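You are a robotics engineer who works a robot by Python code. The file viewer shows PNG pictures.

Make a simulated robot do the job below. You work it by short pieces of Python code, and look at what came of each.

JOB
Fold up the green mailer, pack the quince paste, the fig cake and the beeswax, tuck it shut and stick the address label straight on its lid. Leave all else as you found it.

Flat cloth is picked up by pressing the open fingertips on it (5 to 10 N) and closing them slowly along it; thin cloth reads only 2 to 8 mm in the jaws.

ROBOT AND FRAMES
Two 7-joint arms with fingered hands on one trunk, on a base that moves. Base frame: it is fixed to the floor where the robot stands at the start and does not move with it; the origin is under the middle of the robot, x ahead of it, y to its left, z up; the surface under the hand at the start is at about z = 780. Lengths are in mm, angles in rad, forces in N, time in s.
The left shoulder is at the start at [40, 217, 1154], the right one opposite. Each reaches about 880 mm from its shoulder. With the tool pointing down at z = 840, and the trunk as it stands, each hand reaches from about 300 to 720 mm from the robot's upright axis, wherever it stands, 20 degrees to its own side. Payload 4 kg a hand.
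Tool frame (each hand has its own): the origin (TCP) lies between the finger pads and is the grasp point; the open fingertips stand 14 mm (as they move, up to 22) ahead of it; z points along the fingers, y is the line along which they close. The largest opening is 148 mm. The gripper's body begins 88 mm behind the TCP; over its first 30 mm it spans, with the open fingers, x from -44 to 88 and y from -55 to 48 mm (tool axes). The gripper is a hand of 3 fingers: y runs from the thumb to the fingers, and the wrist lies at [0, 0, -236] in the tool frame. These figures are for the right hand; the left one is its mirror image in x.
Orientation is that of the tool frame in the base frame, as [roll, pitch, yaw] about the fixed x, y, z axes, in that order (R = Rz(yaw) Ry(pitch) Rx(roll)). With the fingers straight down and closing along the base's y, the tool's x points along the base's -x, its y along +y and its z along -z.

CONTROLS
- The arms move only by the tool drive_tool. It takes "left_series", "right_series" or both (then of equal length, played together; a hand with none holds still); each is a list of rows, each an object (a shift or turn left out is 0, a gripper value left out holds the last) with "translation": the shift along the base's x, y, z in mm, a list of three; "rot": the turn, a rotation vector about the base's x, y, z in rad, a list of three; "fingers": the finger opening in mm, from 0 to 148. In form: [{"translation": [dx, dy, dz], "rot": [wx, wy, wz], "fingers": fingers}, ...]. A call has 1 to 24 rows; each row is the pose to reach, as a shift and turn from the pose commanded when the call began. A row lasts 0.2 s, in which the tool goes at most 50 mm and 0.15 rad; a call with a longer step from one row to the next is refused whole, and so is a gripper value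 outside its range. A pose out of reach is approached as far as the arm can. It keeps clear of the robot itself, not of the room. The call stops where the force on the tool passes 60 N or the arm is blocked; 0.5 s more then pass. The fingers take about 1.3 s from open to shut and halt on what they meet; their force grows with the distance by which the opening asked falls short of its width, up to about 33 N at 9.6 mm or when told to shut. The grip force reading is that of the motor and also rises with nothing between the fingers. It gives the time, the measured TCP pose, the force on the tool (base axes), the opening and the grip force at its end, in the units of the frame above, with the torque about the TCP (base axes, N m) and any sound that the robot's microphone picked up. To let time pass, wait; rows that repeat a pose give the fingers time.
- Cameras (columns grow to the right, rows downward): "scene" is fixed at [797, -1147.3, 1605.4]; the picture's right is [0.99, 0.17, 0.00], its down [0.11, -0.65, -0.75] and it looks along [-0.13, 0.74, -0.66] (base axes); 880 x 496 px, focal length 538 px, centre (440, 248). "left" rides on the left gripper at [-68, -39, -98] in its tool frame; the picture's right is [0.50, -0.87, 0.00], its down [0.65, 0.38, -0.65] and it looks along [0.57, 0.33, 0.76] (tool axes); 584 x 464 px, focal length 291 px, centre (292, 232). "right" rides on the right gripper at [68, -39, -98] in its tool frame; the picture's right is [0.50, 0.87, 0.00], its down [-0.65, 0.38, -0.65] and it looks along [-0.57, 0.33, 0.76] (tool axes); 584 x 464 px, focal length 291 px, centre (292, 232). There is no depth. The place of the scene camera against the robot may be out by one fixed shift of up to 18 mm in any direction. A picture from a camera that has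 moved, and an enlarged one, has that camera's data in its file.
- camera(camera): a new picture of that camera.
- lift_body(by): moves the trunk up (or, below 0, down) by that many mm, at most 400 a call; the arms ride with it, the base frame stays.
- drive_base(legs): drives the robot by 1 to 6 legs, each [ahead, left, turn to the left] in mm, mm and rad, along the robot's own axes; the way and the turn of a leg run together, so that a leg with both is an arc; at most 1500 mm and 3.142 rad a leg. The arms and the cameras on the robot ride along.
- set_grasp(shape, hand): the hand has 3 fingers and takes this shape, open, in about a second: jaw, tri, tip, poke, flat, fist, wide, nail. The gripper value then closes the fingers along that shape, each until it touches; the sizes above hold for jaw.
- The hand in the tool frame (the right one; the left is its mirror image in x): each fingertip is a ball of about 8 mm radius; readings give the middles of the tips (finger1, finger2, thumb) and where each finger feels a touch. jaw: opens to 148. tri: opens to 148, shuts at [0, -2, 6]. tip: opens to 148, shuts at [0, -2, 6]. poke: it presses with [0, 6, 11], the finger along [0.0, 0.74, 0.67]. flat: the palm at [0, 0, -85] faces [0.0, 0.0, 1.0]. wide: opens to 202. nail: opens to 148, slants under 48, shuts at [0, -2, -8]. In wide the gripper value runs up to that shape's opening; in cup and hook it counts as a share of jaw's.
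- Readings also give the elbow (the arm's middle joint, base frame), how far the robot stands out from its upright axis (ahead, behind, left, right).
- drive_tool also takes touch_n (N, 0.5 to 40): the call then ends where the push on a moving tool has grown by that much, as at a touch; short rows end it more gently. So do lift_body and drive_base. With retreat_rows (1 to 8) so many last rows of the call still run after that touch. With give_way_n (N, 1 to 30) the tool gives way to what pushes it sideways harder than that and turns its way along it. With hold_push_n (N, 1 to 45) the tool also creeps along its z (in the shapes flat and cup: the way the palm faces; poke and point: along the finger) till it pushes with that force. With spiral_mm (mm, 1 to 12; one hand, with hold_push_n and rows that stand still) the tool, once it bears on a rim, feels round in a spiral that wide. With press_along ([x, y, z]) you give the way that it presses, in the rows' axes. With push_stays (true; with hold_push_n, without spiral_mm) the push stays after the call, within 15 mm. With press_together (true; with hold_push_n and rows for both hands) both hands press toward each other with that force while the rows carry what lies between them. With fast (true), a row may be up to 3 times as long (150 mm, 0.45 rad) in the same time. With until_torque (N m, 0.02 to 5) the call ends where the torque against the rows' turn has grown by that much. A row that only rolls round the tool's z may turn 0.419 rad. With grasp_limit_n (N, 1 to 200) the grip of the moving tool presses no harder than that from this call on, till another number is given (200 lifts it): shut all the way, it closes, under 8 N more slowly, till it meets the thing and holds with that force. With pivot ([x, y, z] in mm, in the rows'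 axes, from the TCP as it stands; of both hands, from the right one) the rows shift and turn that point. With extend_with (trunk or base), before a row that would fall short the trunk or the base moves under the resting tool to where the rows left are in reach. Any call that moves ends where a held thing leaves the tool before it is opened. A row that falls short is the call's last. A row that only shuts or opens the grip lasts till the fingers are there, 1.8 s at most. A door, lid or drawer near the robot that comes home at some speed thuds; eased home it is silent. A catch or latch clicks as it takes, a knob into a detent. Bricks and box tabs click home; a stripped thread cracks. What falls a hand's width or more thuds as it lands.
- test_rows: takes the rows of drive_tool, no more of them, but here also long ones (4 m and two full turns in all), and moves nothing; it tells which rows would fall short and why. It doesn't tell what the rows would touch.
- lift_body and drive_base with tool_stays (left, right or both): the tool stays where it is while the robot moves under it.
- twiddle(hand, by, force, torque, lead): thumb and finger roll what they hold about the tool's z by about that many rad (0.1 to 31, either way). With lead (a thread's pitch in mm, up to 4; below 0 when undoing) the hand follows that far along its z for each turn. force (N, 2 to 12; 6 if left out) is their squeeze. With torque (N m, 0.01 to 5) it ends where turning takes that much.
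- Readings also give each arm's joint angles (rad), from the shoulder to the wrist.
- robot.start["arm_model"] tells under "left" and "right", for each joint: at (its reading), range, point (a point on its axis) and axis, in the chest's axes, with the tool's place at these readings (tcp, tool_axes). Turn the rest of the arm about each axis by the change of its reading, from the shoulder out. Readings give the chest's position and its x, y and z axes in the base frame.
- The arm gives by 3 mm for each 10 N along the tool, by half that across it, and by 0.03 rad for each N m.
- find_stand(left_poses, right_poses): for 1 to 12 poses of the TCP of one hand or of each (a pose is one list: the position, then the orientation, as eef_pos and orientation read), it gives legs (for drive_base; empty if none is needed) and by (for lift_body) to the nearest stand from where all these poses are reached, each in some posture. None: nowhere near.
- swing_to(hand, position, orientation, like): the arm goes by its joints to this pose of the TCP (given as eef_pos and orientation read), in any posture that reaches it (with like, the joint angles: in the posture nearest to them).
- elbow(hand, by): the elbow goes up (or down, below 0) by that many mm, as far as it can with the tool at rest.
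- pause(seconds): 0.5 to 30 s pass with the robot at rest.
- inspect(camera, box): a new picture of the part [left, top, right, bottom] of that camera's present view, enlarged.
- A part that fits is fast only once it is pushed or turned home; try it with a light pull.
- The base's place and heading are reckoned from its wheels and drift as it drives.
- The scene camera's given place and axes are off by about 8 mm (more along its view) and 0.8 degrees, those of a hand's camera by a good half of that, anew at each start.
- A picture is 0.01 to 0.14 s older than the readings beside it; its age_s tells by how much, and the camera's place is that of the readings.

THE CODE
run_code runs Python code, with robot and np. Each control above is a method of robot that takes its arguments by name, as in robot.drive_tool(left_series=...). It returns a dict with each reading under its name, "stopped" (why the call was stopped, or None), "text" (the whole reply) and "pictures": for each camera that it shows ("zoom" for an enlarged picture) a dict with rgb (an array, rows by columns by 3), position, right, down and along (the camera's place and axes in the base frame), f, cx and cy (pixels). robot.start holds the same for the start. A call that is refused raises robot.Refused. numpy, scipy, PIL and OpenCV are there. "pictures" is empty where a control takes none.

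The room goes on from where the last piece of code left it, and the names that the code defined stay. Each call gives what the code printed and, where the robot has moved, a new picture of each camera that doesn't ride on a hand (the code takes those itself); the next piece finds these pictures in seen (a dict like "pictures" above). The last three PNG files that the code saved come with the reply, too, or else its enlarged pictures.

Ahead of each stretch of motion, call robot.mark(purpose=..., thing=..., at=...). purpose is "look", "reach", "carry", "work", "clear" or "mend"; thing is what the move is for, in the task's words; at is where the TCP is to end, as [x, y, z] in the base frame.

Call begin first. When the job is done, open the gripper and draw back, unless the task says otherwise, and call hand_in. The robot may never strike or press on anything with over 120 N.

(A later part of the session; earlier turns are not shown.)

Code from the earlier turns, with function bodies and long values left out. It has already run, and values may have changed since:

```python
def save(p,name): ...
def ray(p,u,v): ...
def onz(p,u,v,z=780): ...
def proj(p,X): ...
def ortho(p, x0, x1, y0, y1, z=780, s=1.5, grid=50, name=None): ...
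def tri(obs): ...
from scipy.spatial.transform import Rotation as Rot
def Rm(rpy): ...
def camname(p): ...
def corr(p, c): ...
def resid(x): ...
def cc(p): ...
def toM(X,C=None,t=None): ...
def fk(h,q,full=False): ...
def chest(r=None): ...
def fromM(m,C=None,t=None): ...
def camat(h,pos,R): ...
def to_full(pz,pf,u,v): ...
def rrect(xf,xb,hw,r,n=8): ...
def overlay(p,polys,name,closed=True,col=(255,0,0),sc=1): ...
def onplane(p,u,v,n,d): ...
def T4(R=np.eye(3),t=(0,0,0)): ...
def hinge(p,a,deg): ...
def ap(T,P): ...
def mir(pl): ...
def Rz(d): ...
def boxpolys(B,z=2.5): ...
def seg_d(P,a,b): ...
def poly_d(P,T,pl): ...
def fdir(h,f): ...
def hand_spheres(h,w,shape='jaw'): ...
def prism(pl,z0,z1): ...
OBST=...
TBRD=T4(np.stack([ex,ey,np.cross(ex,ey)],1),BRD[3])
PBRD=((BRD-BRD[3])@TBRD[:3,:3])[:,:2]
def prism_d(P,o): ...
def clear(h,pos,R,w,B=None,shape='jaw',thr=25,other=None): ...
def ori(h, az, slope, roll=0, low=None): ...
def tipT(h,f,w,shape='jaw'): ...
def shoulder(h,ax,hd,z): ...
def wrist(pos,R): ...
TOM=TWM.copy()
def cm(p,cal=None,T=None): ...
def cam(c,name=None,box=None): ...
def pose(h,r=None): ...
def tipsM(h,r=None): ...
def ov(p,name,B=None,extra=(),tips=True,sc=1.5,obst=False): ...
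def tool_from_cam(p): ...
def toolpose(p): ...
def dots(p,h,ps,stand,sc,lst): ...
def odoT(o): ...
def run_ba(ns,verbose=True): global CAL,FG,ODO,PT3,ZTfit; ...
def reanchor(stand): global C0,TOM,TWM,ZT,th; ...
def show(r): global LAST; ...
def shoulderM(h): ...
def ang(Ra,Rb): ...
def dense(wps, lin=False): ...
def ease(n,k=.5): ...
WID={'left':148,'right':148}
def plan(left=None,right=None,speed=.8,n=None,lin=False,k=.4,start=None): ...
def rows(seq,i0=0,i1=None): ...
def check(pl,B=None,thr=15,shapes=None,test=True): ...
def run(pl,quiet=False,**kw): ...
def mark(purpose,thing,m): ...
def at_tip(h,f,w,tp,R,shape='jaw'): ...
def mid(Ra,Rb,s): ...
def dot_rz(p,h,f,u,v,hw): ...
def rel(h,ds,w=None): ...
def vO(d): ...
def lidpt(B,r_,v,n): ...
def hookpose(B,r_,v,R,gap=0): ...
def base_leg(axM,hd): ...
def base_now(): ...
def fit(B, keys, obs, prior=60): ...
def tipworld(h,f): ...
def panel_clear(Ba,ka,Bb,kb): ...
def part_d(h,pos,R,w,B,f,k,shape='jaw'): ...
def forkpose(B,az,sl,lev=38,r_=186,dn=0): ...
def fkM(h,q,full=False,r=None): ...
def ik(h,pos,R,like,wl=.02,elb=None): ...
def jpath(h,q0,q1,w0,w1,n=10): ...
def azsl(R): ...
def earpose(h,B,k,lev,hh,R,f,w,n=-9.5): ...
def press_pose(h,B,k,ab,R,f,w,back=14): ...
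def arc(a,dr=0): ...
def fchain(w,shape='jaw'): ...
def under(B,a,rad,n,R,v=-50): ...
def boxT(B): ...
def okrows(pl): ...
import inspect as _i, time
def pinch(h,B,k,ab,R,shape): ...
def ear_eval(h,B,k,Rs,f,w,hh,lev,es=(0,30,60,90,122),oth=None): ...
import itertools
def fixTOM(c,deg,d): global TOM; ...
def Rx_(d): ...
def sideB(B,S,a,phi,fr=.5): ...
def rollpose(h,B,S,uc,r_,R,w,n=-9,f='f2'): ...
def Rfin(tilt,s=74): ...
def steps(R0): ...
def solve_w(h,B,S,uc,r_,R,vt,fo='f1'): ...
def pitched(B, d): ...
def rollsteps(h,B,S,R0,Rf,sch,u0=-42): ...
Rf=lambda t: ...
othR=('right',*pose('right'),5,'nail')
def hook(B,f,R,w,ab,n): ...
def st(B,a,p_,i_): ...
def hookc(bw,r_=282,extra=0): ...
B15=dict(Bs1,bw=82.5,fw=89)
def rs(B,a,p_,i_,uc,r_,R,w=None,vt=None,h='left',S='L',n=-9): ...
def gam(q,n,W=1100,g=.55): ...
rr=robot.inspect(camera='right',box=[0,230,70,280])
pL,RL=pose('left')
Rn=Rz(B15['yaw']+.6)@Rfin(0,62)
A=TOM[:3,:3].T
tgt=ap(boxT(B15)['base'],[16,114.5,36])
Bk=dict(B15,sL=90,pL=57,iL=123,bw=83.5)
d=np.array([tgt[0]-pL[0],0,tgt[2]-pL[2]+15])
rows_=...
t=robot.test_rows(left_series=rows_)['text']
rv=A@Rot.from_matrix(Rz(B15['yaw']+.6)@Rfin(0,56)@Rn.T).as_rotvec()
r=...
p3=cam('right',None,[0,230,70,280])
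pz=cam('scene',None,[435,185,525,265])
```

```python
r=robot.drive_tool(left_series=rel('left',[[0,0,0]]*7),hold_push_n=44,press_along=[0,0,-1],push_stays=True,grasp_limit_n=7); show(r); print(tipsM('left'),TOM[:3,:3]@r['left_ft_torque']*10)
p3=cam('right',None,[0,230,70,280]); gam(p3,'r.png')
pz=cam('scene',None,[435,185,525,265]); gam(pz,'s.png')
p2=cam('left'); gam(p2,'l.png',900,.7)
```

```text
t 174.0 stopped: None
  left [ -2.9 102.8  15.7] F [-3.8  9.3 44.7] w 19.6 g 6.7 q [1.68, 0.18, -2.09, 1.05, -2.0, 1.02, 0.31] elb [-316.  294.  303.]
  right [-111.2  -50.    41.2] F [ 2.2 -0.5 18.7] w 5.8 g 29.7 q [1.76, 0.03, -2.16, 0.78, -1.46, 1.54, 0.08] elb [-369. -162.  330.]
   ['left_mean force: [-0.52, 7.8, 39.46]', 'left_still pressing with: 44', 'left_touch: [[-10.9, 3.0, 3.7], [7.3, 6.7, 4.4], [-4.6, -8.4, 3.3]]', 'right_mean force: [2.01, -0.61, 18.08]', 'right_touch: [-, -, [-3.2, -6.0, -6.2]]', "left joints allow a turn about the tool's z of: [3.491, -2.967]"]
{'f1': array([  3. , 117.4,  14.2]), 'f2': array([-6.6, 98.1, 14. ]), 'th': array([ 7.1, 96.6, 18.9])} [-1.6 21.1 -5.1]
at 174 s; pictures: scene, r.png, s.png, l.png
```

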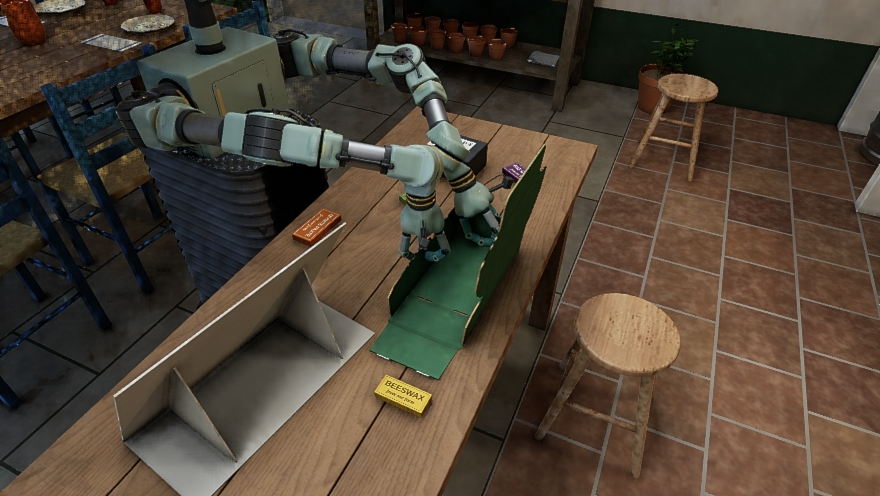

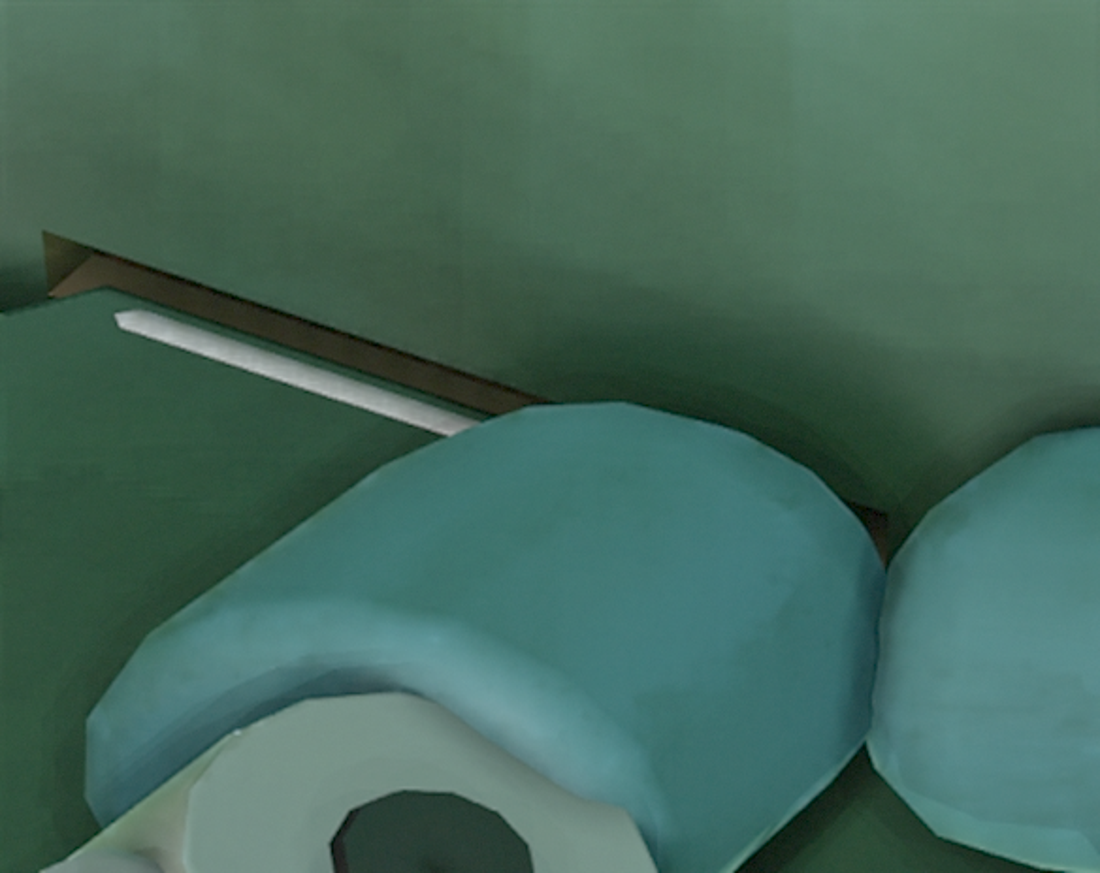

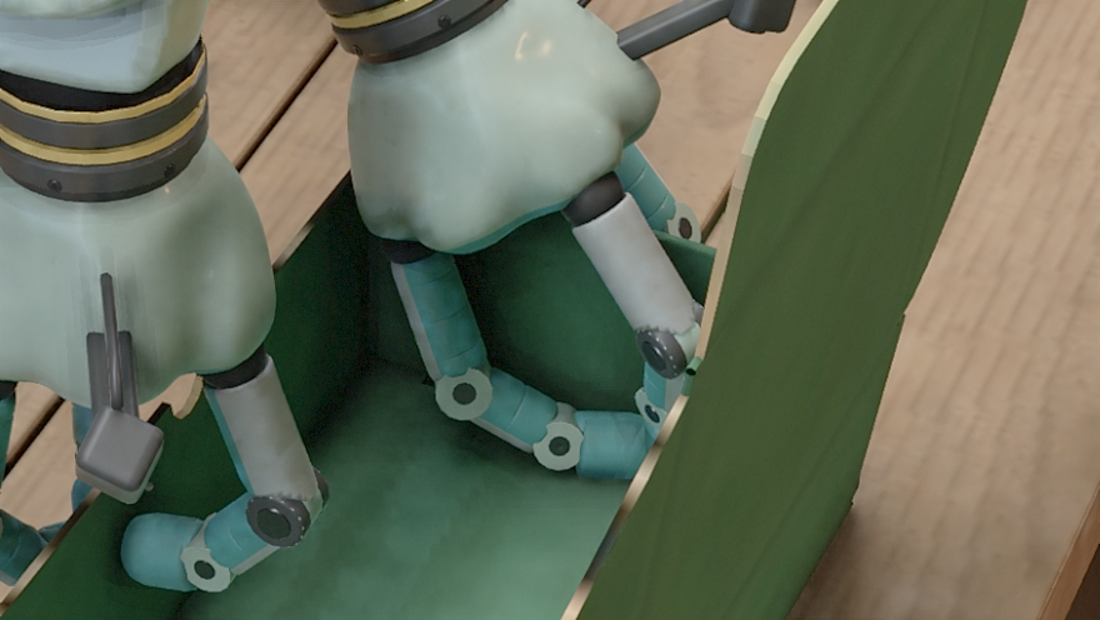

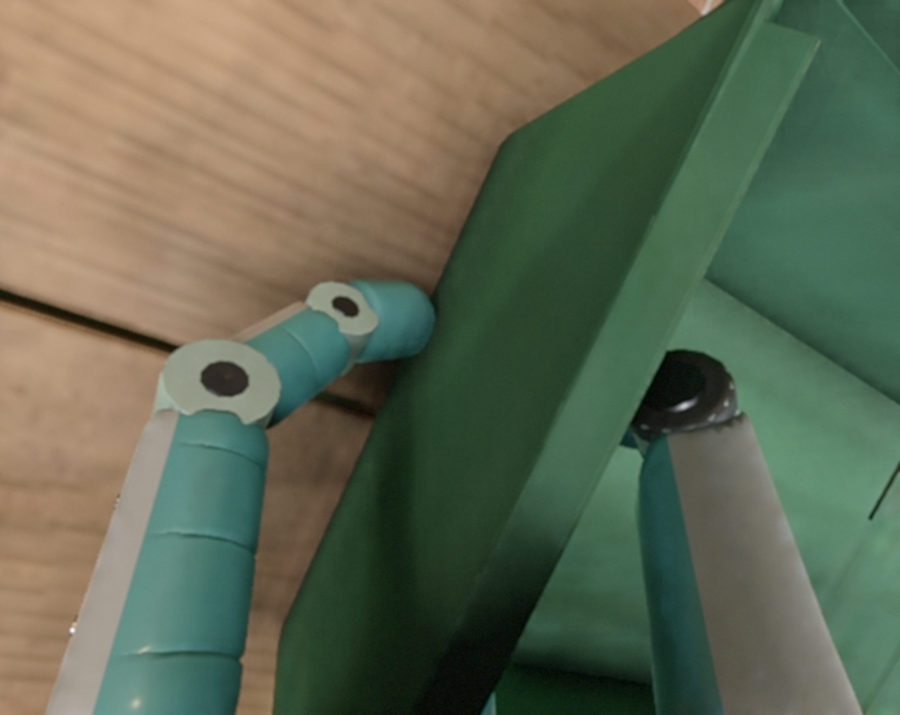

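```python
pz=cam('left',None,[460,0,560,80]); gam(pz,'l.png',1168,.6)
q=cm(pz); T=boxT(B15)['base']
print(ap(np.linalg.inv(T),q['position']))
for t in (0,15,30,45):
    a=ap(T,[78,124,82]); b=ap(T,[78,124-7*np.cos(np.radians(t)),82+7*np.sin(np.radians(t))])
    pa,pb=proj(q,a)*2,proj(q,b)*2; print(t,pa,pb,np.degrees(np.arctan2(*(pb-pa)[::-1])),np.linalg.norm(pb-pa))
```

```text
[ 30.5 162.4 130.6]
0 [450.3 261.3] [705.5 513.2] 44.63645239098393 358.6634686627659
15 [450.3 261.3] [809.1 461.7] 29.1956608811589 411.02962605053654
30 [450.3 261.3] [894.6 392.8] 16.49527528945964 463.43199034875795
45 [450.3 261.3] [954.1 309.7] 5.496723905504079 506.11533757631423
at 174 s; pictures: l.png
```

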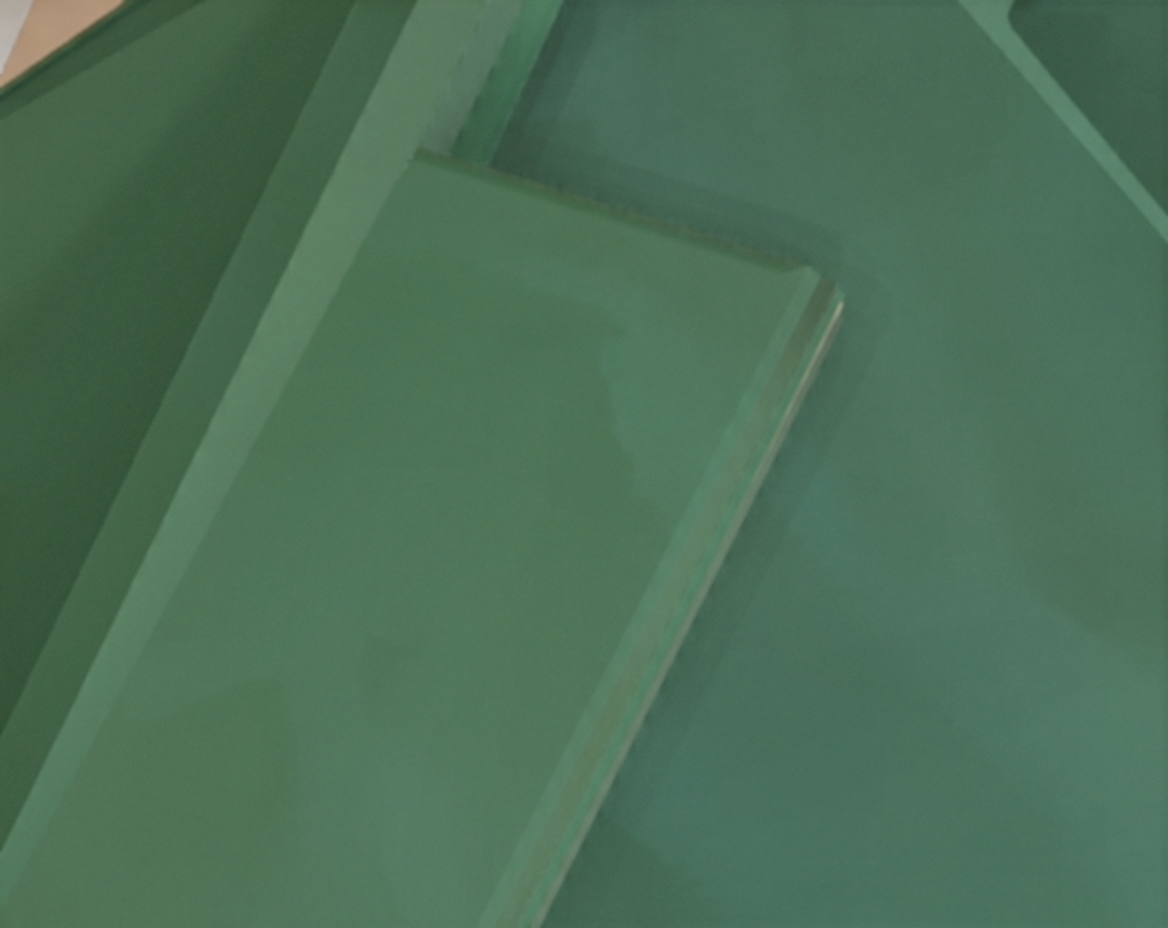

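```python
mark('work','left side wall of the mailer, held shut',pose('left')[0]+[0,0,8])
r=robot.drive_tool(left_series=rel('left',[[0,0,12],[0,0,25],[0,0,34]])); show(r)
r=robot.drive_tool(left_series=rel('left',[[0,0,0]],4),grasp_limit_n=30); WID['left']=4; show(r); print(tipsM('left'))
pz=cam('left',None,[440,0,580,110]); gam(pz,'l.png',1168,.6)
q=cm(pz); T=boxT(B15)['base']
for t in (15,30,45):
    a=ap(T,[78,124,82]); b=ap(T,[78,124-6.2*np.cos(np.radians(t)),82+6.2*np.sin(np.radians(t))])
    pa,pb=proj(q,a)*2,proj(q,b)*2; print(t,pa,pb,np.degrees(np.arctan2(*(pb-pa)[::-1])),np.linalg.norm(pb-pa))
p3=cam('right',None,[0,230,70,280]); gam(p3,'r.png')
```

```text
t 175.2 stopped: None
  left [ -2.5 102.7  20.6] F [ 0.5  3.8 -4. ] w 16.2 g 7.1 q [1.71, 0.2, -2.1, 1.11, -2.06, 1.02, 0.39] elb [-318.  299.  313.]
  right [-112.7  -49.9   41.4] F [-7. -1. 22.] w 5.8 g 30.0 q [1.77, 0.04, -2.16, 0.82, -1.46, 1.54, 0.1] elb [-368. -167.  332.]
   ['left_touch: [[-8.7, 3.7, 5.8], [3.1, 6.3, 1.9], [-4.8, -6.9, 2.7]]', 'right_touch: [-, -, [-3.4, -5.3, -6.4]]', "left joints allow a turn about the tool's z of: [3.491, -2.967]"]
t 175.8 stopped: None
  left [ -2.  102.6  20.8] F [ 0.8  2.7 -2.5] w 14.6 g 29.7 q [1.71, 0.2, -2.1, 1.11, -2.06, 1.02, 0.4] elb [-318.  299.  313.]
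  right [-112.8  -49.9   41.4] F [-8.4 -1.8 22.9] w 5.7 g 29.7 q [1.77, 0.04, -2.16, 0.82, -1.46, 1.53, 0.1] elb [-368. -167.  332.]
   ['left_mean force: [1.59, 2.88, -2.71]', 'left_touch: [[-9.5, 4.0, 5.0], -, [-2.1, -5.1, 2.2]]', 'right_mean force: [-8.3, -0.1, 22.35]', 'right_touch: [-, -, [-3.0, -5.0, -6.0]]', "left joints allow a turn about the tool's z of: [3.491, -2.967]"]
{'f1': array([  2.3, 117.8,  17.2]), 'f2': array([-5.7, 97.5, 19.1]), 'th': array([ 5.2, 98.9, 22.1])}
15 [ 98.6 250.5] [306.7 361.5] 28.089000613263458 235.7946416717437
30 [ 98.6 250.5] [343.4 321.3] 16.135337644854296 254.75561858963547
45 [ 98.6 250.5] [364.6 273.9] 5.028316448111834 266.97320321695736
at 176 s; pictures: scene, l.png, r.png
```

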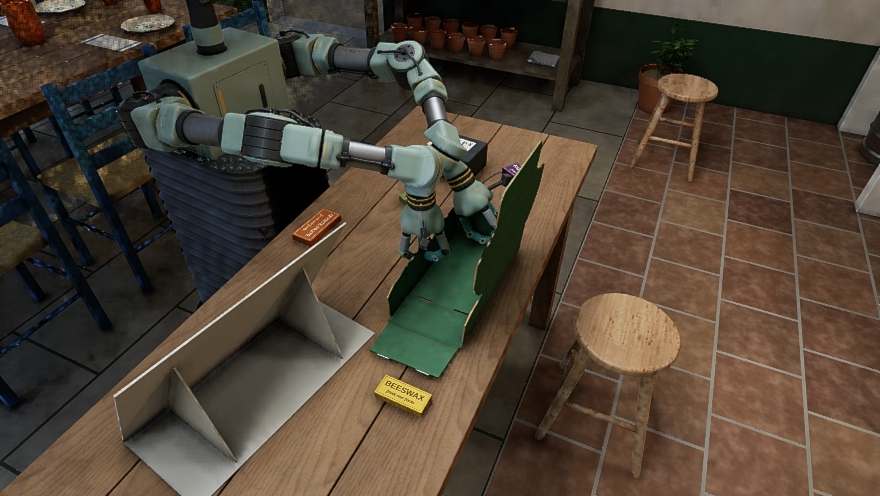

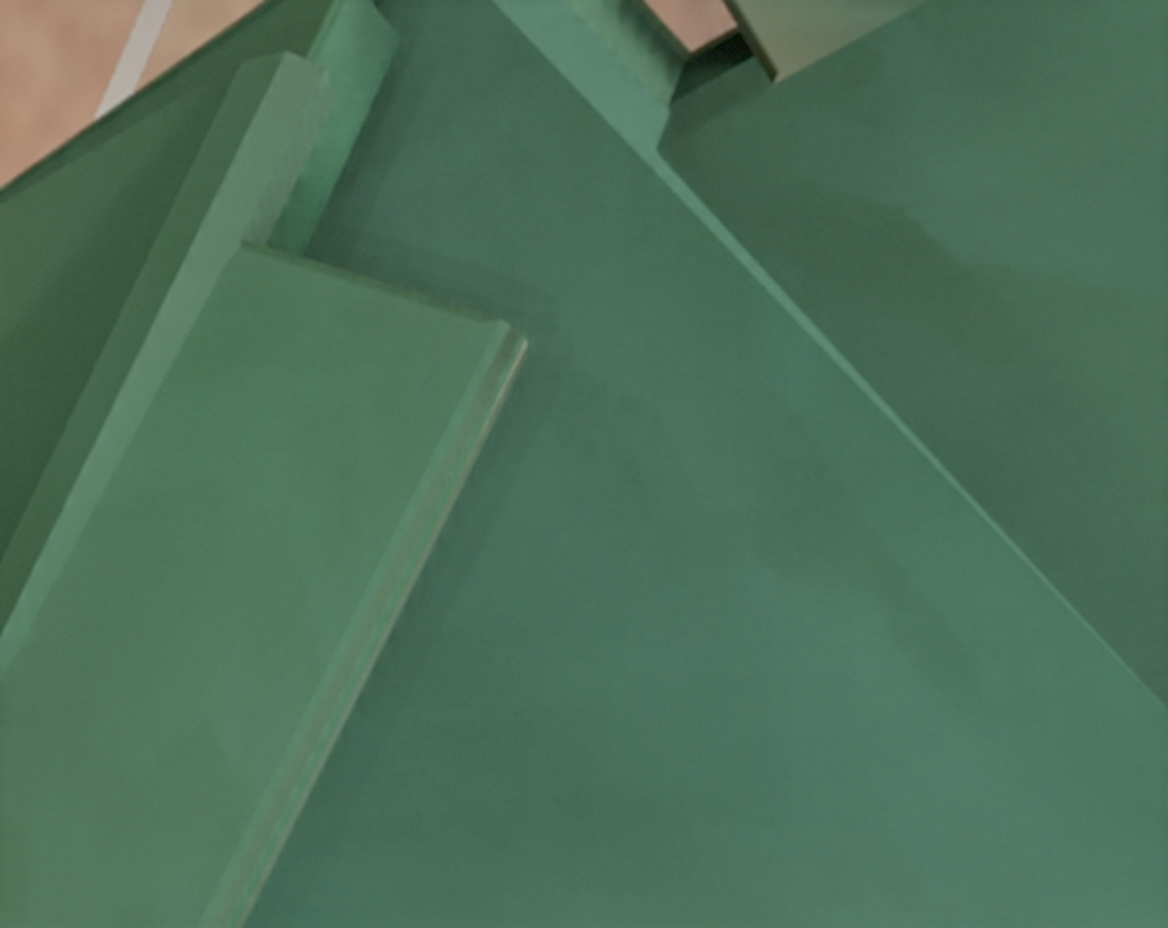

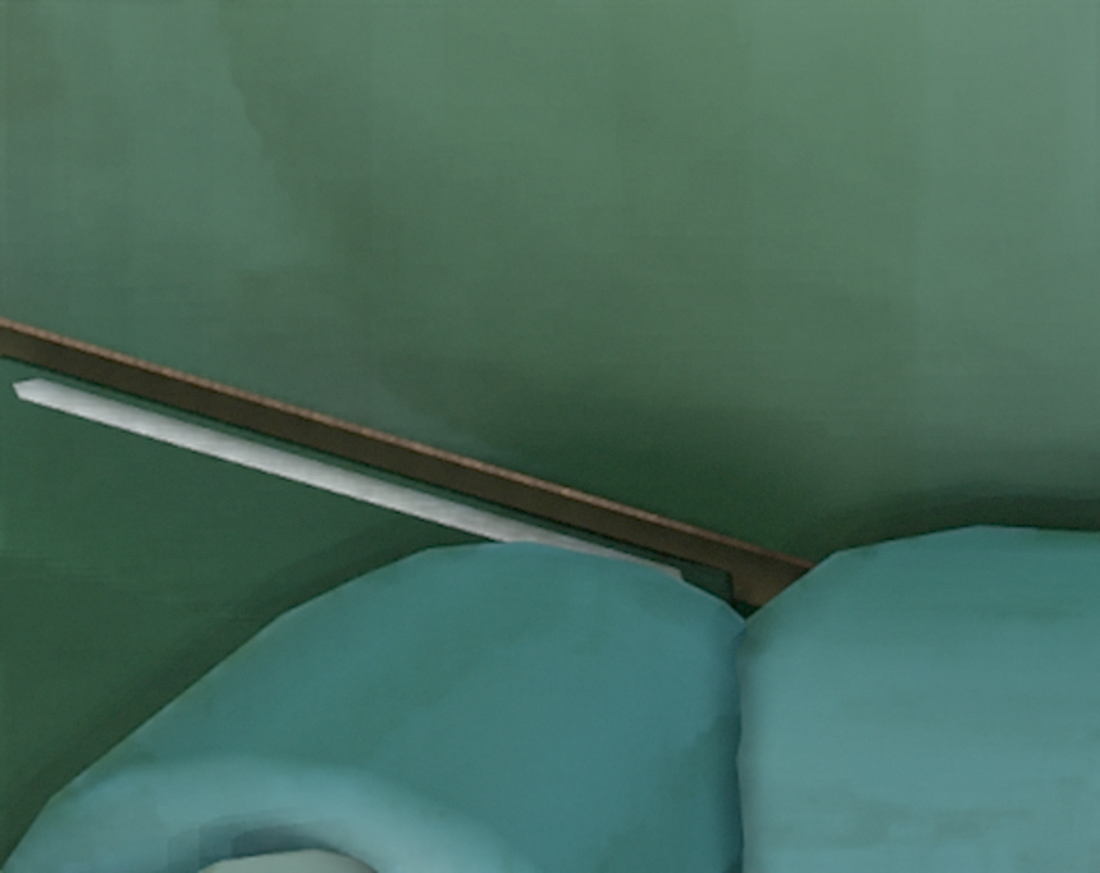

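```python
pL,RL=pose('left')
Rn2=Rz(B15['yaw']+.6)@Rfin(0,47)
rv=A@Rot.from_matrix(Rn2@(Rz(B15['yaw']+.6)@Rfin(0,56)).T).as_rotvec()
tgt=ap(boxT(B15)['base'],[34,116,41]); d=tgt-pL-[0,0,4]; d[1]=-1; print(d)
print([c for c in clear('left',tgt,Rn2,18,Bk,'jaw',22,othR) if 'tip' not in c[1]])
rows_=[dict(translation=[0,0,0],fingers=24)]+[dict(translation=(A@(d*s)).tolist(),rot=(rv*s).tolist(),fingers=24) for s in (.25,.7,1.)]+[dict(translation=(A@d).tolist(),rot=rv.tolist(),fingers=6)]
t=robot.test_rows(left_series=rows_)['text']; print(t.split('\n')[0])
if 'every row is in reach' in t:
    mark('mend','spine of the left side wall',tgt)
    r=robot.drive_tool(left_series=rows_,grasp_limit_n=6); WID['left']=6; show(r); print(tipsM('left'))
    p3=cam('right',None,[0,220,90,290]); gam(p3,'r.png',900)
    pz=cam('scene',None,[435,185,525,265]); gam(pz,'s.png')
```

```text
[14.9 -1.  16.2]
[(-1, 'palm', 'iL'), (-1, 'palm', 'pL'), (6, 'palm', 'sL'), (7, 'wrist', 'iL'), (7, 'wrist', 'pL'), (8, 'f2', 'pL'), (9, 'palm', 'eFL'), (9, 'palm', 'fw'), (9, 'th', 'pL'), (11, 'wrist', 'sL'), (16, 'f2', 'eFL'), (17, 'wrist', 'eFL'), (19, 'f2', 'fw'), (20, 'f1', 'eFL'), (21, 'f1', 'pL')]
every row is in reach
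t 178.2 stopped: None
  left [ 12.8 100.4  39.8] F [ 1.3  2.  -0.4] w 15.8 g 5.6 q [1.73, 0.2, -2.14, 1.2, -2.29, 0.98, 0.64] elb [-321.  304.  319.]
  right [-111.1  -48.8   41.3] F [-5.7 -2.5 22.6] w 5.7 g 29.9 q [1.77, 0.04, -2.16, 0.81, -1.46, 1.54, 0.1] elb [-367. -164.  334.]
   ['left_touch: [[-9.5, 5.4, 5.8], [5.9, 9.5, 4.3], [-5.3, -10.2, 5.2]]', 'right_touch: [-, -, [-3.7, -4.7, -6.8]]', "left joints allow a turn about the tool's z of: [3.84, -2.793]"]
{'f1': array([ 17.3, 116.3,  35.2]), 'f2': array([ 8.3, 93.7, 29. ]), 'th': array([25.2, 93. , 44.4])}
at 178 s; pictures: scene, r.png, s.png
```

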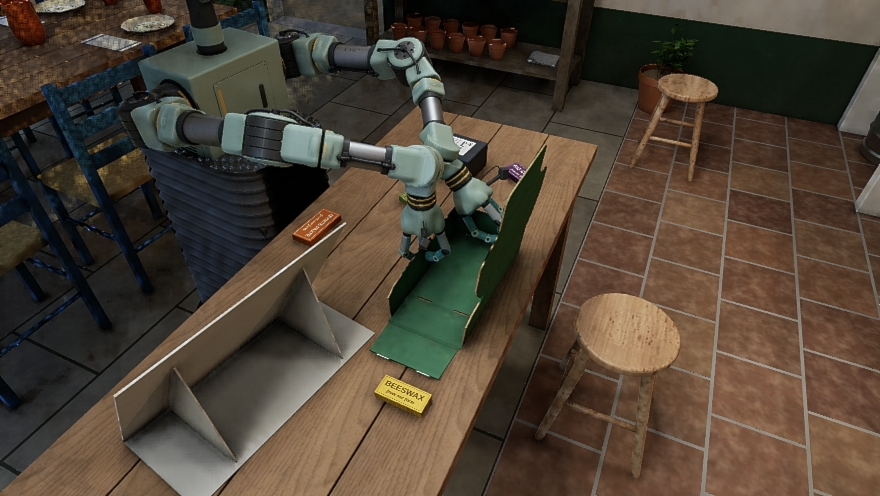

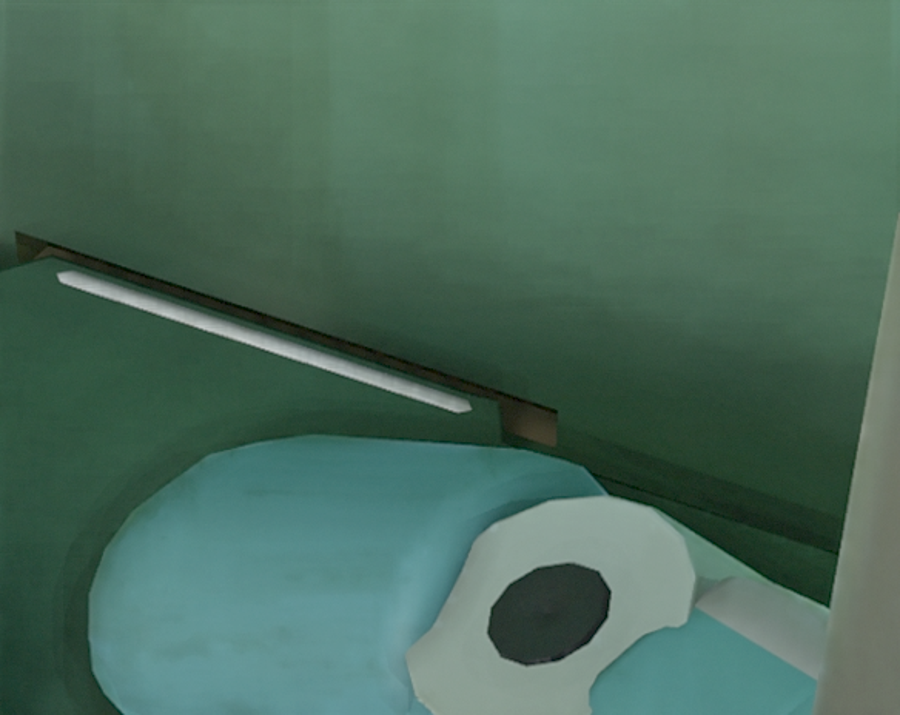

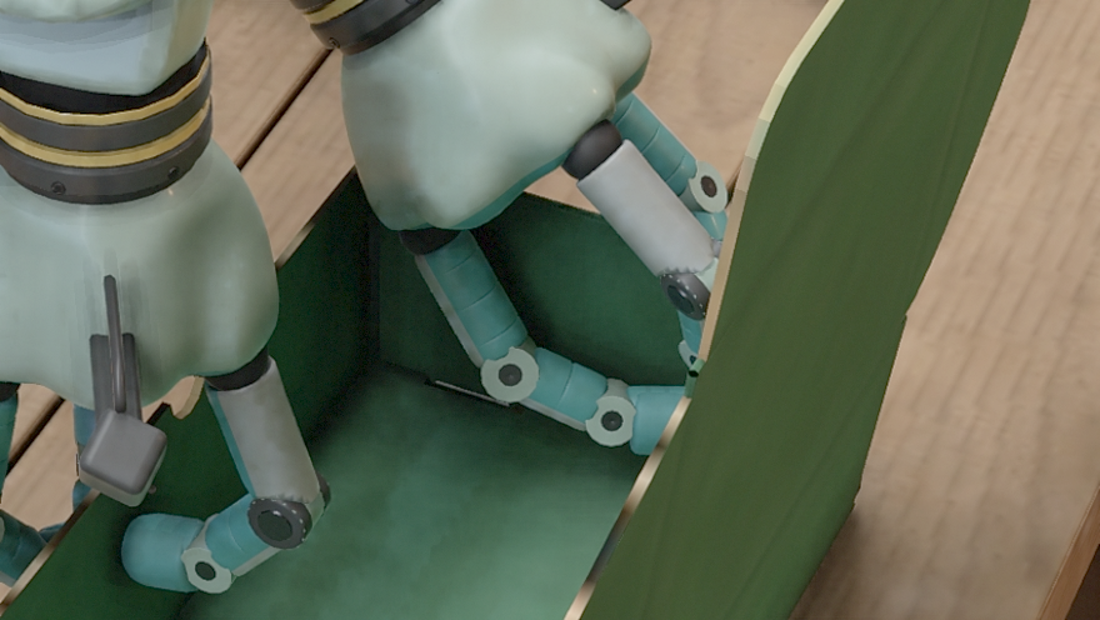

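```python
pa=(A@np.array([0,-.2,-.98])).tolist()
r=robot.drive_tool(left_series=rel('left',[[0,0,-3],[0,0,-6],[0,0,-9],[0,0,-12],[0,0,-14],[0,0,-15],[0,0,-15],[0,0,-15],[0,0,-15]]),hold_push_n=45,press_along=pa,push_stays=True,grasp_limit_n=9); show(r); print(tipsM('left'),TOM[:3,:3]@r['left_ft_torque']*10)
p3=cam('right',None,[0,220,90,290]); gam(p3,'r.png',900)
pz=cam('scene',None,[435,185,525,265]); gam(pz,'s.png')
p2=cam('left'); gam(p2,'l.png',900,.7)
```

```text
t 180.4 stopped: None
  left [ 10.1 103.   29. ] F [-4.2 14.4 42. ] w 15.2 g 9.0 q [1.7, 0.2, -2.12, 1.14, -2.23, 0.95, 0.56] elb [-315.  296.  311.]
  right [-111.4  -48.8   41.4] F [ 3.2 -0.8 17.4] w 5.6 g 30.0 q [1.76, 0.03, -2.16, 0.78, -1.46, 1.54, 0.08] elb [-365. -164.  329.]
   ['left_mean force: [-1.47, 14.82, 42.65]', 'left_still pressing with: 45', 'left_touch: [[-11.4, 0.1, 4.9], [1.9, -0.5, 1.4], [-2.8, -6.7, 2.5]]', 'right_mean force: [2.91, -2.1, 17.54]', 'right_touch: [-, -, [-2.1, -5.8, -6.3]]', "left joints allow a turn about the tool's z of: [3.84, -2.793]"]
{'f1': array([ 17.3, 117.1,  30. ]), 'f2': array([ 8.6, 97.9, 26.9]), 'th': array([19.2, 97. , 31.9])} [-0.5 21.2 -6.1]
at 180 s; pictures: scene, r.png, s.png, l.png
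```

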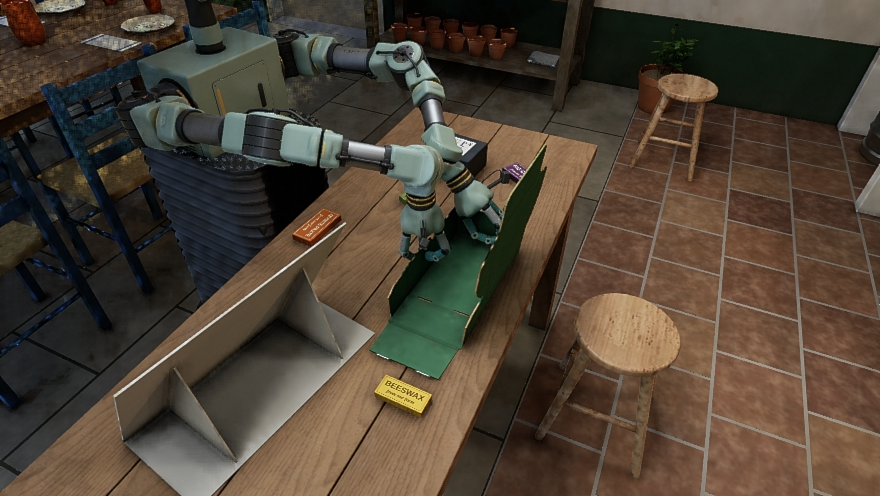

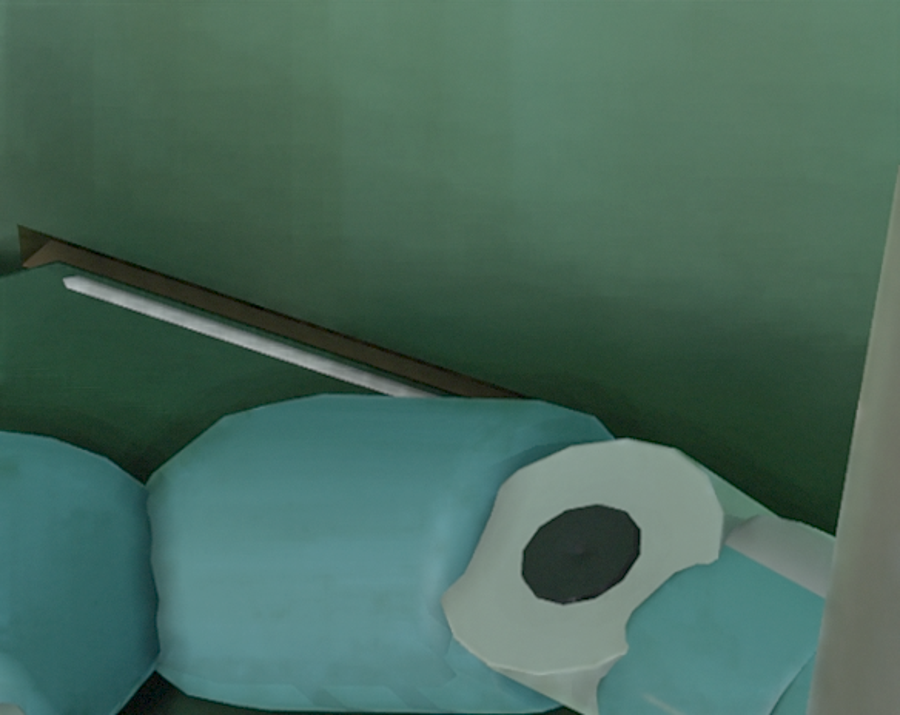

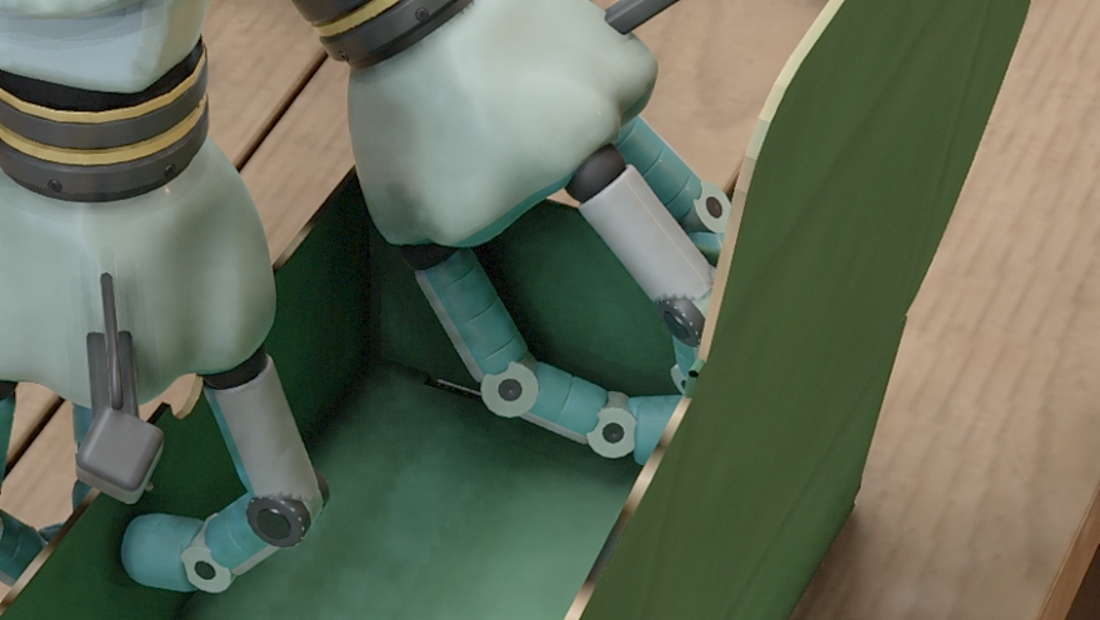

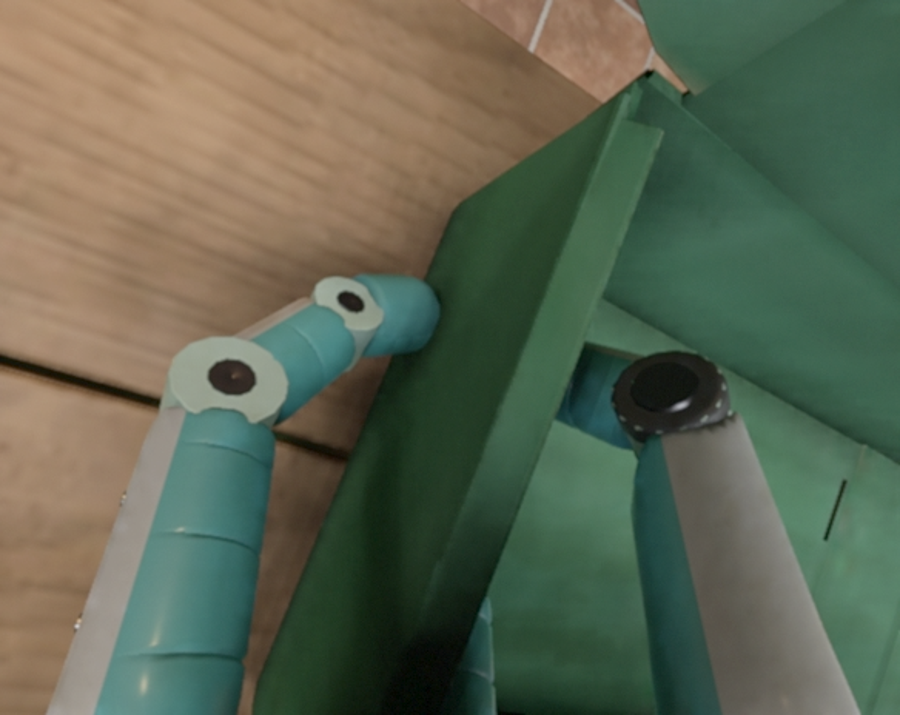

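```python
B20=dict(Bk,u=-60,v=135,yaw=-22,fw=89,bw=83,sR=1,eFL=90,eBL=90,z=0,pitch=0,roll=0)
TB=boxT(Bk)['base']; pL,RL=pose('left')
hp=ap(np.linalg.inv(TB),pL+[2,-2,7]); hR=TB[:3,:3].T@(Rz(B15['yaw']+.6)@Rfin(0,47)); print(hp)
def lefthold(B): T=boxT(B)['base']; return ap(T,hp),T[:3,:3]@hR
othL=('left',*lefthold(B20),15,'jaw')
print([c for c in clear('left',*lefthold(B20),15,None,'jaw',60)],np.linalg.norm(wrist(*lefthold(B20))-shoulderM('left')))
def boxclear(B):
    out=[]
    for k,P in boxpolys(B).items():
        P=np.array(P); Q=np.concatenate([np.linspace(P[i],P[(i+1)%len(P)],20) for i in range(len(P))])
        for n,o in OBST.items():
            if n!='table': out.append((round(prism_d(Q,o).min()),k,n))
        out.append((round(poly_d(Q,TBRD,PBRD).min()),k,'board'))
    return sorted(out)[:4]
print(boxclear(B20))
res=[]
for az,sl,roll,w,hh in itertools.product((45,55,65,75),(40,50),(-40,-60),(76,),(55,)):
    R=ori('right',az-22,sl,roll); res.append((*ear_eval('right',B20,'eFR',[R,R],'f2',w,hh,56,es=(0,30,60,90,128),oth=othL),az,sl,roll,w,hh))
for r_ in sorted(res,reverse=True)[:6]: print('front',r_)
res=[]
for az,sl,roll,w,hh,f in itertools.product((60,70,80,90),(24,30,36),(0,-20,-40,-60,20),(58,76),(35,50),('f1','f2')):
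    R=ori('right',az-22,sl,roll); res.append((*ear_eval('right',B20,'eBR',[R,R],f,w,hh,56,es=(0,30,60,90,128),oth=othL),az,sl,roll,w,hh,f))
for r_ in sorted([x for x in res if x[1]<632],reverse=True)[:14]: print('back',r_)
```

```text
[ 33.1 115.9  36. ]
[(13, 'f2tip', 'table'), (23, 'f1tip', 'table'), (32, 'thtip', 'table')] 558.8115375055359
[(69, 'eFL', 'disp'), (70, 'fw', 'disp'), (71, 'base', 'disp'), (71, 'sL', 'disp')]
front ((26, 128, 'f2', 'fw'), 532, 75, 40, -40, 76, 55)
front ((21, 30, 'thtip', 'fw'), 522, 75, 40, -60, 76, 55)
front ((20, 30, 'thtip', 'fw'), 504, 65, 40, -60, 76, 55)
front ((18, 128, 'f2', 'fw'), 512, 65, 40, -40, 76, 55)
front ((18, 0, 'thtip', 'fw'), 556, 75, 50, -40, 76, 55)
front ((17, 0, 'thtip', 'fw'), 540, 65, 50, -40, 76, 55)
back ((5, 90, 'f2', 'eFR'), 553, 70, 36, 0, 76, 50, 'f1')
back ((5, 0, 'thtip', 'eBR'), 559, 70, 36, 0, 58, 35, 'f1')
back ((4, 90, 'f2', 'eFR'), 545, 70, 36, -20, 76, 50, 'f1')
back ((4, 0, 'thtip', 'wR'), 558, 70, 36, 0, 58, 50, 'f1')
back ((4, 0, 'f2tip', 'sR'), 528, 60, 36, -40, 58, 50, 'f1')
back ((1, 90, 'f2', 'eFR'), 554, 70, 36, 0, 76, 35, 'f1')
back ((1, 0, 'wrist', 'board'), 553, 70, 36, -20, 58, 35, 'f1')
back ((1, 0, 'wrist', 'board'), 552, 70, 36, -20, 58, 50, 'f1')
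back ((0, 0, 'f2tip', 'sR'), 546, 70, 36, -20, 76, 35, 'f1')
back ((-2, 0, 'wrist', 'board'), 547, 70, 30, 0, 76, 35, 'f1')
back ((-3, 0, 'wrist', 'board'), 547, 70, 30, 0, 76, 50, 'f1')
back ((-3, 0, 'f1', 'eBR'), 532, 60, 36, -20, 58, 50, 'f1')
back ((-3, 0, 'f1', 'eBR'), 525, 60, 30, -20, 58, 50, 'f1')
back ((-3, 0, 'f1', 'eBR'), 523, 60, 30, -40, 58, 50, 'f1')
at 180 s; pictures: none, as the robot has not moved
```

```python
t0=time.time(); res=[]
for (u0,v0,yw) in ((-60,155,-20),):
  Bq_=dict(B20,u=u0,v=v0,yaw=yw,eFR=88); oL=('left',*lefthold(Bq_),15,'jaw'); print(boxclear(Bq_),[c for c in clear('left',*lefthold(Bq_),15,None,'jaw',70) if c[2]!='table'])
  for az,sl,roll,w,hh,f in itertools.product((50,65,80,95),(32,42,52),(20,0,-20,-40,-60),(50,80),(35,52),('f1','f2')):
    R=ori('right',az+yw,sl,roll); res.append((*ear_eval('right',Bq_,'eBR',[R,R],f,w,hh,58,es=(0,45,90,126),oth=oL),az,sl,roll,w,hh,f,u0,v0,yw))
for r_ in sorted([x for x in res if x[1]<634],reverse=True)[:20]: print('back',r_)
print(time.time()-t0)
```

```text
[(59, 'base', 'disp'), (59, 'eFL', 'disp'), (59, 'fw', 'disp'), (61, 'sL', 'disp')] [(58, 'f1', 'fig'), (58, 'palm', 'disp'), (60, 'wrist', 'disp')]
back ((-3, 90, 'thtip', 'eFR'), 623, 95, 52, -40, 80, 52, 'f1', -60, 155, -20)
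back ((-3, 0, 'f1', 'eBR'), 586, 65, 52, 0, 80, 52, 'f1', -60, 155, -20)
back ((-4, 90, 'thtip', 'eFR'), 621, 95, 42, -40, 80, 52, 'f1', -60, 155, -20)
back ((-5, 0, 'f2', 'eBR'), 622, 80, 32, -60, 80, 35, 'f2', -60, 155, -20)
back ((-5, 0, 'f2', 'eBR'), 621, 80, 32, -60, 50, 35, 'f2', -60, 155, -20)
back ((-6, 0, 'th', 'wR'), 593, 80, 32, 20, 80, 52, 'f1', -60, 155, -20)
back ((-6, 0, 'f2tip', 'iR'), 627, 95, 52, -60, 80, 52, 'f1', -60, 155, -20)
back ((-6, 0, 'f2tip', 'iR'), 560, 65, 52, -60, 80, 52, 'f1', -60, 155, -20)
back ((-7, 90, 'f2', 'eFR'), 593, 80, 32, 20, 80, 35, 'f1', -60, 155, -20)
back ((-7, 90, 'f2', 'eFR'), 563, 65, 42, 0, 80, 52, 'f1', -60, 155, -20)
back ((-8, 126, 'f2tip', 'eFR'), 621, 95, 42, -20, 80, 52, 'f1', -60, 155, -20)
back ((-8, 126, 'f2tip', 'eFR'), 621, 95, 42, -20, 80, 35, 'f1', -60, 155, -20)
back ((-8, 126, 'f2tip', 'eFR'), 589, 80, 52, -40, 80, 52, 'f1', -60, 155, -20)
back ((-8, 126, 'f2', 'eFR'), 588, 80, 32, -40, 50, 52, 'f1', -60, 155, -20)
back ((-8, 126, 'f2', 'eFR'), 579, 80, 42, -40, 80, 52, 'f1', -60, 155, -20)
back ((-8, 90, 'f2tip', 'eFR'), 601, 80, 42, 0, 50, 52, 'f1', -60, 155, -20)
back ((-8, 90, 'f2', 'eFR'), 613, 80, 52, 0, 50, 35, 'f1', -60, 155, -20)
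back ((-8, 90, 'f2', 'eFR'), 562, 65, 32, 20, 50, 35, 'f1', -60, 155, -20)
back ((-8, 45, 'f1', 'wR'), 620, 80, 32, -60, 50, 52, 'f2', -60, 155, -20)
back ((-8, 0, 'th', 'wR'), 603, 80, 42, 20, 80, 35, 'f1', -60, 155, -20)
52.996699810028076
at 180 s; pictures: none, as the robot has not moved
```

```python
t0=time.time(); res=[]
for (u0,v0,yw) in ((-62,165,-16),):
  Bq_=dict(B20,u=u0,v=v0,yaw=yw,eFR=0); oL=('left',*lefthold(Bq_),15,'jaw'); print(boxclear(Bq_),[c for c in clear('left',*lefthold(Bq_),15,None,'jaw',70) if c[2]!='table'])
  for az,sl,roll,w,hh,f in itertools.product((60,70,80),(26,31,36),(0,-12,-24,-36),(44,58,74),(36,46),('f1',)):
    R=ori('right',az+yw,sl,roll); res.append((*ear_eval('right',Bq_,'eBR',[R,R],f,w,hh,58,es=(0,40,80,126),oth=oL),az,sl,roll,w,hh,f,u0,v0,yw))
for r_ in sorted([x for x in res if x[1]<634],reverse=True)[:14]: print('back',r_)
print(time.time()-t0)
```

```text
[(46, 'eFL', 'disp'), (46, 'fw', 'disp'), (47, 'base', 'disp'), (48, 'sL', 'disp')] [(47, 'palm', 'disp'), (49, 'f1', 'fig'), (51, 'wrist', 'disp'), (66, 'f2', 'disp')]
back ((19, 40, 'wrist', 'board'), 610, 80, 36, -12, 58, 46, 'f1', -62, 165, -16)
back ((16, 0, 'f2tip', 'sR'), 587, 70, 36, -24, 44, 46, 'f1', -62, 165, -16)
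back ((15, 0, 'f2tip', 'sR'), 584, 70, 31, -24, 44, 46, 'f1', -62, 165, -16)
back ((14, 40, 'wrist', 'board'), 615, 80, 36, -24, 44, 46, 'f1', -62, 165, -16)
back ((14, 0, 'thtip', 'eBR'), 617, 80, 36, -12, 44, 36, 'f1', -62, 165, -16)
back ((14, 0, 'thtip', 'eBR'), 616, 80, 36, -12, 44, 46, 'f1', -62, 165, -16)
back ((13, 80, 'f2', 'eFR'), 584, 70, 36, -12, 58, 46, 'f1', -62, 165, -16)
back ((12, 80, 'f2', 'eFR'), 584, 70, 36, -12, 58, 36, 'f1', -62, 165, -16)
back ((12, 80, 'f2', 'eFR'), 580, 70, 31, -12, 58, 46, 'f1', -62, 165, -16)
back ((12, 40, 'wrist', 'board'), 612, 80, 31, 0, 58, 36, 'f1', -62, 165, -16)
back ((12, 0, 'f2tip', 'sR'), 611, 80, 36, -12, 58, 36, 'f1', -62, 165, -16)
back ((12, 0, 'f2tip', 'sR'), 608, 80, 36, -24, 58, 46, 'f1', -62, 165, -16)
back ((12, 0, 'f2tip', 'sR'), 581, 70, 36, -24, 58, 46, 'f1', -62, 165, -16)
back ((11, 126, 'cam', 'wR'), 614, 80, 36, 0, 58, 46, 'f1', -62, 165, -16)
26.94966745376587
at 180 s; pictures: none, as the robot has not moved
```

```python
B20=dict(B20,u=-62,v=165,yaw=-16); oL=('left',*lefthold(B20),15,'jaw')
def RB(B,az,sl,roll): return ori('right',az+B['yaw'],sl,roll)
def RfR(B,tilt,s=71): return Rz(B['yaw'])@Rx_(tilt)@ori('right',0,s,-30)
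def rep(tag,pos,R,w,B,thr=25,skip=()): print(tag,round(np.linalg.norm(wrist(pos,R)-shoulderM('right'))),[c for c in clear('right',pos,R,w,B,'jaw',thr,oL) if c[1] not in skip][:4])
B21=dict(B20,eBR=89)
for az in (55,65): print('front',az,ear_eval('right',B21,'eFR',[RB(B20,az,48,-55)]*2,'f2',76,56,56,es=(0,30,60,90,128),oth=oL))
B22=dict(B21,eFR=89,bw=89)
for az in (70,80,90):
    R=RB(B20,az,38,0); m2=(tipT('right','f1',56)+tipT('right','f2',56))/2
    rep('press %d'%az,ap(boxT(B22)['base'],[0,-118,84])-R@m2,R,56,B22,40)
R0r=RB(B20,60,50,-60)
rep('entry',at_tip('right','f2',90,np.r_[ap(boxT(B22)['base'],[-42,-312,0])[:2],13],R0r),R0r,90,B22,50)
STR=rollsteps('right',B22,'R',R0r,lambda t:RfR(B22,t),(.03,.1,.22,.4,.56,.72,.87))
for pos,R,w,Bs in STR: rep('roll %d %d'%(Bs['sR'],Bs['pR']*2),pos,R,w,Bs,20,('f2tip',))
```

```text
front 55 ((12, 90, 'f1tip', 'eBR'), 536)
front 65 ((17, 90, 'f1tip', 'eBR'), 548)
press 70 538 [(1, 'f1tip', 'eBR'), (4, 'f2', 'eFR'), (10, 'cam', 'wR'), (28, 'f2', 'fw')]
press 80 563 [(-3, 'cam', 'wR'), (-1, 'f1tip', 'eBR'), (1, 'f2', 'eFR'), (32, 'f1tip', 'eFR')]
press 90 592 [(-14, 'cam', 'wR'), (-1, 'f1tip', 'eBR'), (-1, 'f2tip', 'eFR'), (25, 'f1', 'wR')]
entry 471 [(4, 'f2tip', 'table'), (12, 'f2tip', 'iR'), (27, 'wrist', 'board'), (46, 'palm', 'board')]
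roll 20 0 477 [(-5, 'f2', 'iR')]
roll 35 0 483 [(-1, 'f2', 'iR')]
roll 52 0 496 []
roll 70 0 516 [(11, 'f1tip', 'iR')]
roll 90 0 542 []
roll 90 22 553 []
roll 90 45 563 []
roll 90 68 569 []
roll 90 90 571 [(9, 'f1tip', 'pR'), (9, 'f1tip', 'sR'), (14, 'f1tip', 'iR'), (18, 'f1tip', 'eBR')]
roll 90 112 579 [(4, 'f1tip', 'sR'), (7, 'f1tip', 'eBR'), (8, 'f1tip', 'eFR'), (12, 'f1', 'pR')]
roll 90 133 590 [(1, 'f1tip', 'sR'), (4, 'f1tip', 'eBR'), (5, 'f1tip', 'eFR'), (14, 'thtip', 'iR')]
roll 90 152 599 [(0, 'f1tip', 'sR'), (3, 'f1tip', 'eFR'), (4, 'f1tip', 'eBR'), (7, 'thtip', 'iR')]
roll 90 168 602 [(0, 'f1tip', 'sR'), (2, 'f1tip', 'eFR'), (3, 'thtip', 'iR'), (4, 'f1tip', 'eBR')]
roll 90 178 603 [(-1, 'f1tip', 'sR'), (0, 'thtip', 'iR'), (1, 'f1tip', 'eFR'), (4, 'f1tip', 'eBR')]
at 180 s; pictures: none, as the robot has not moved
```

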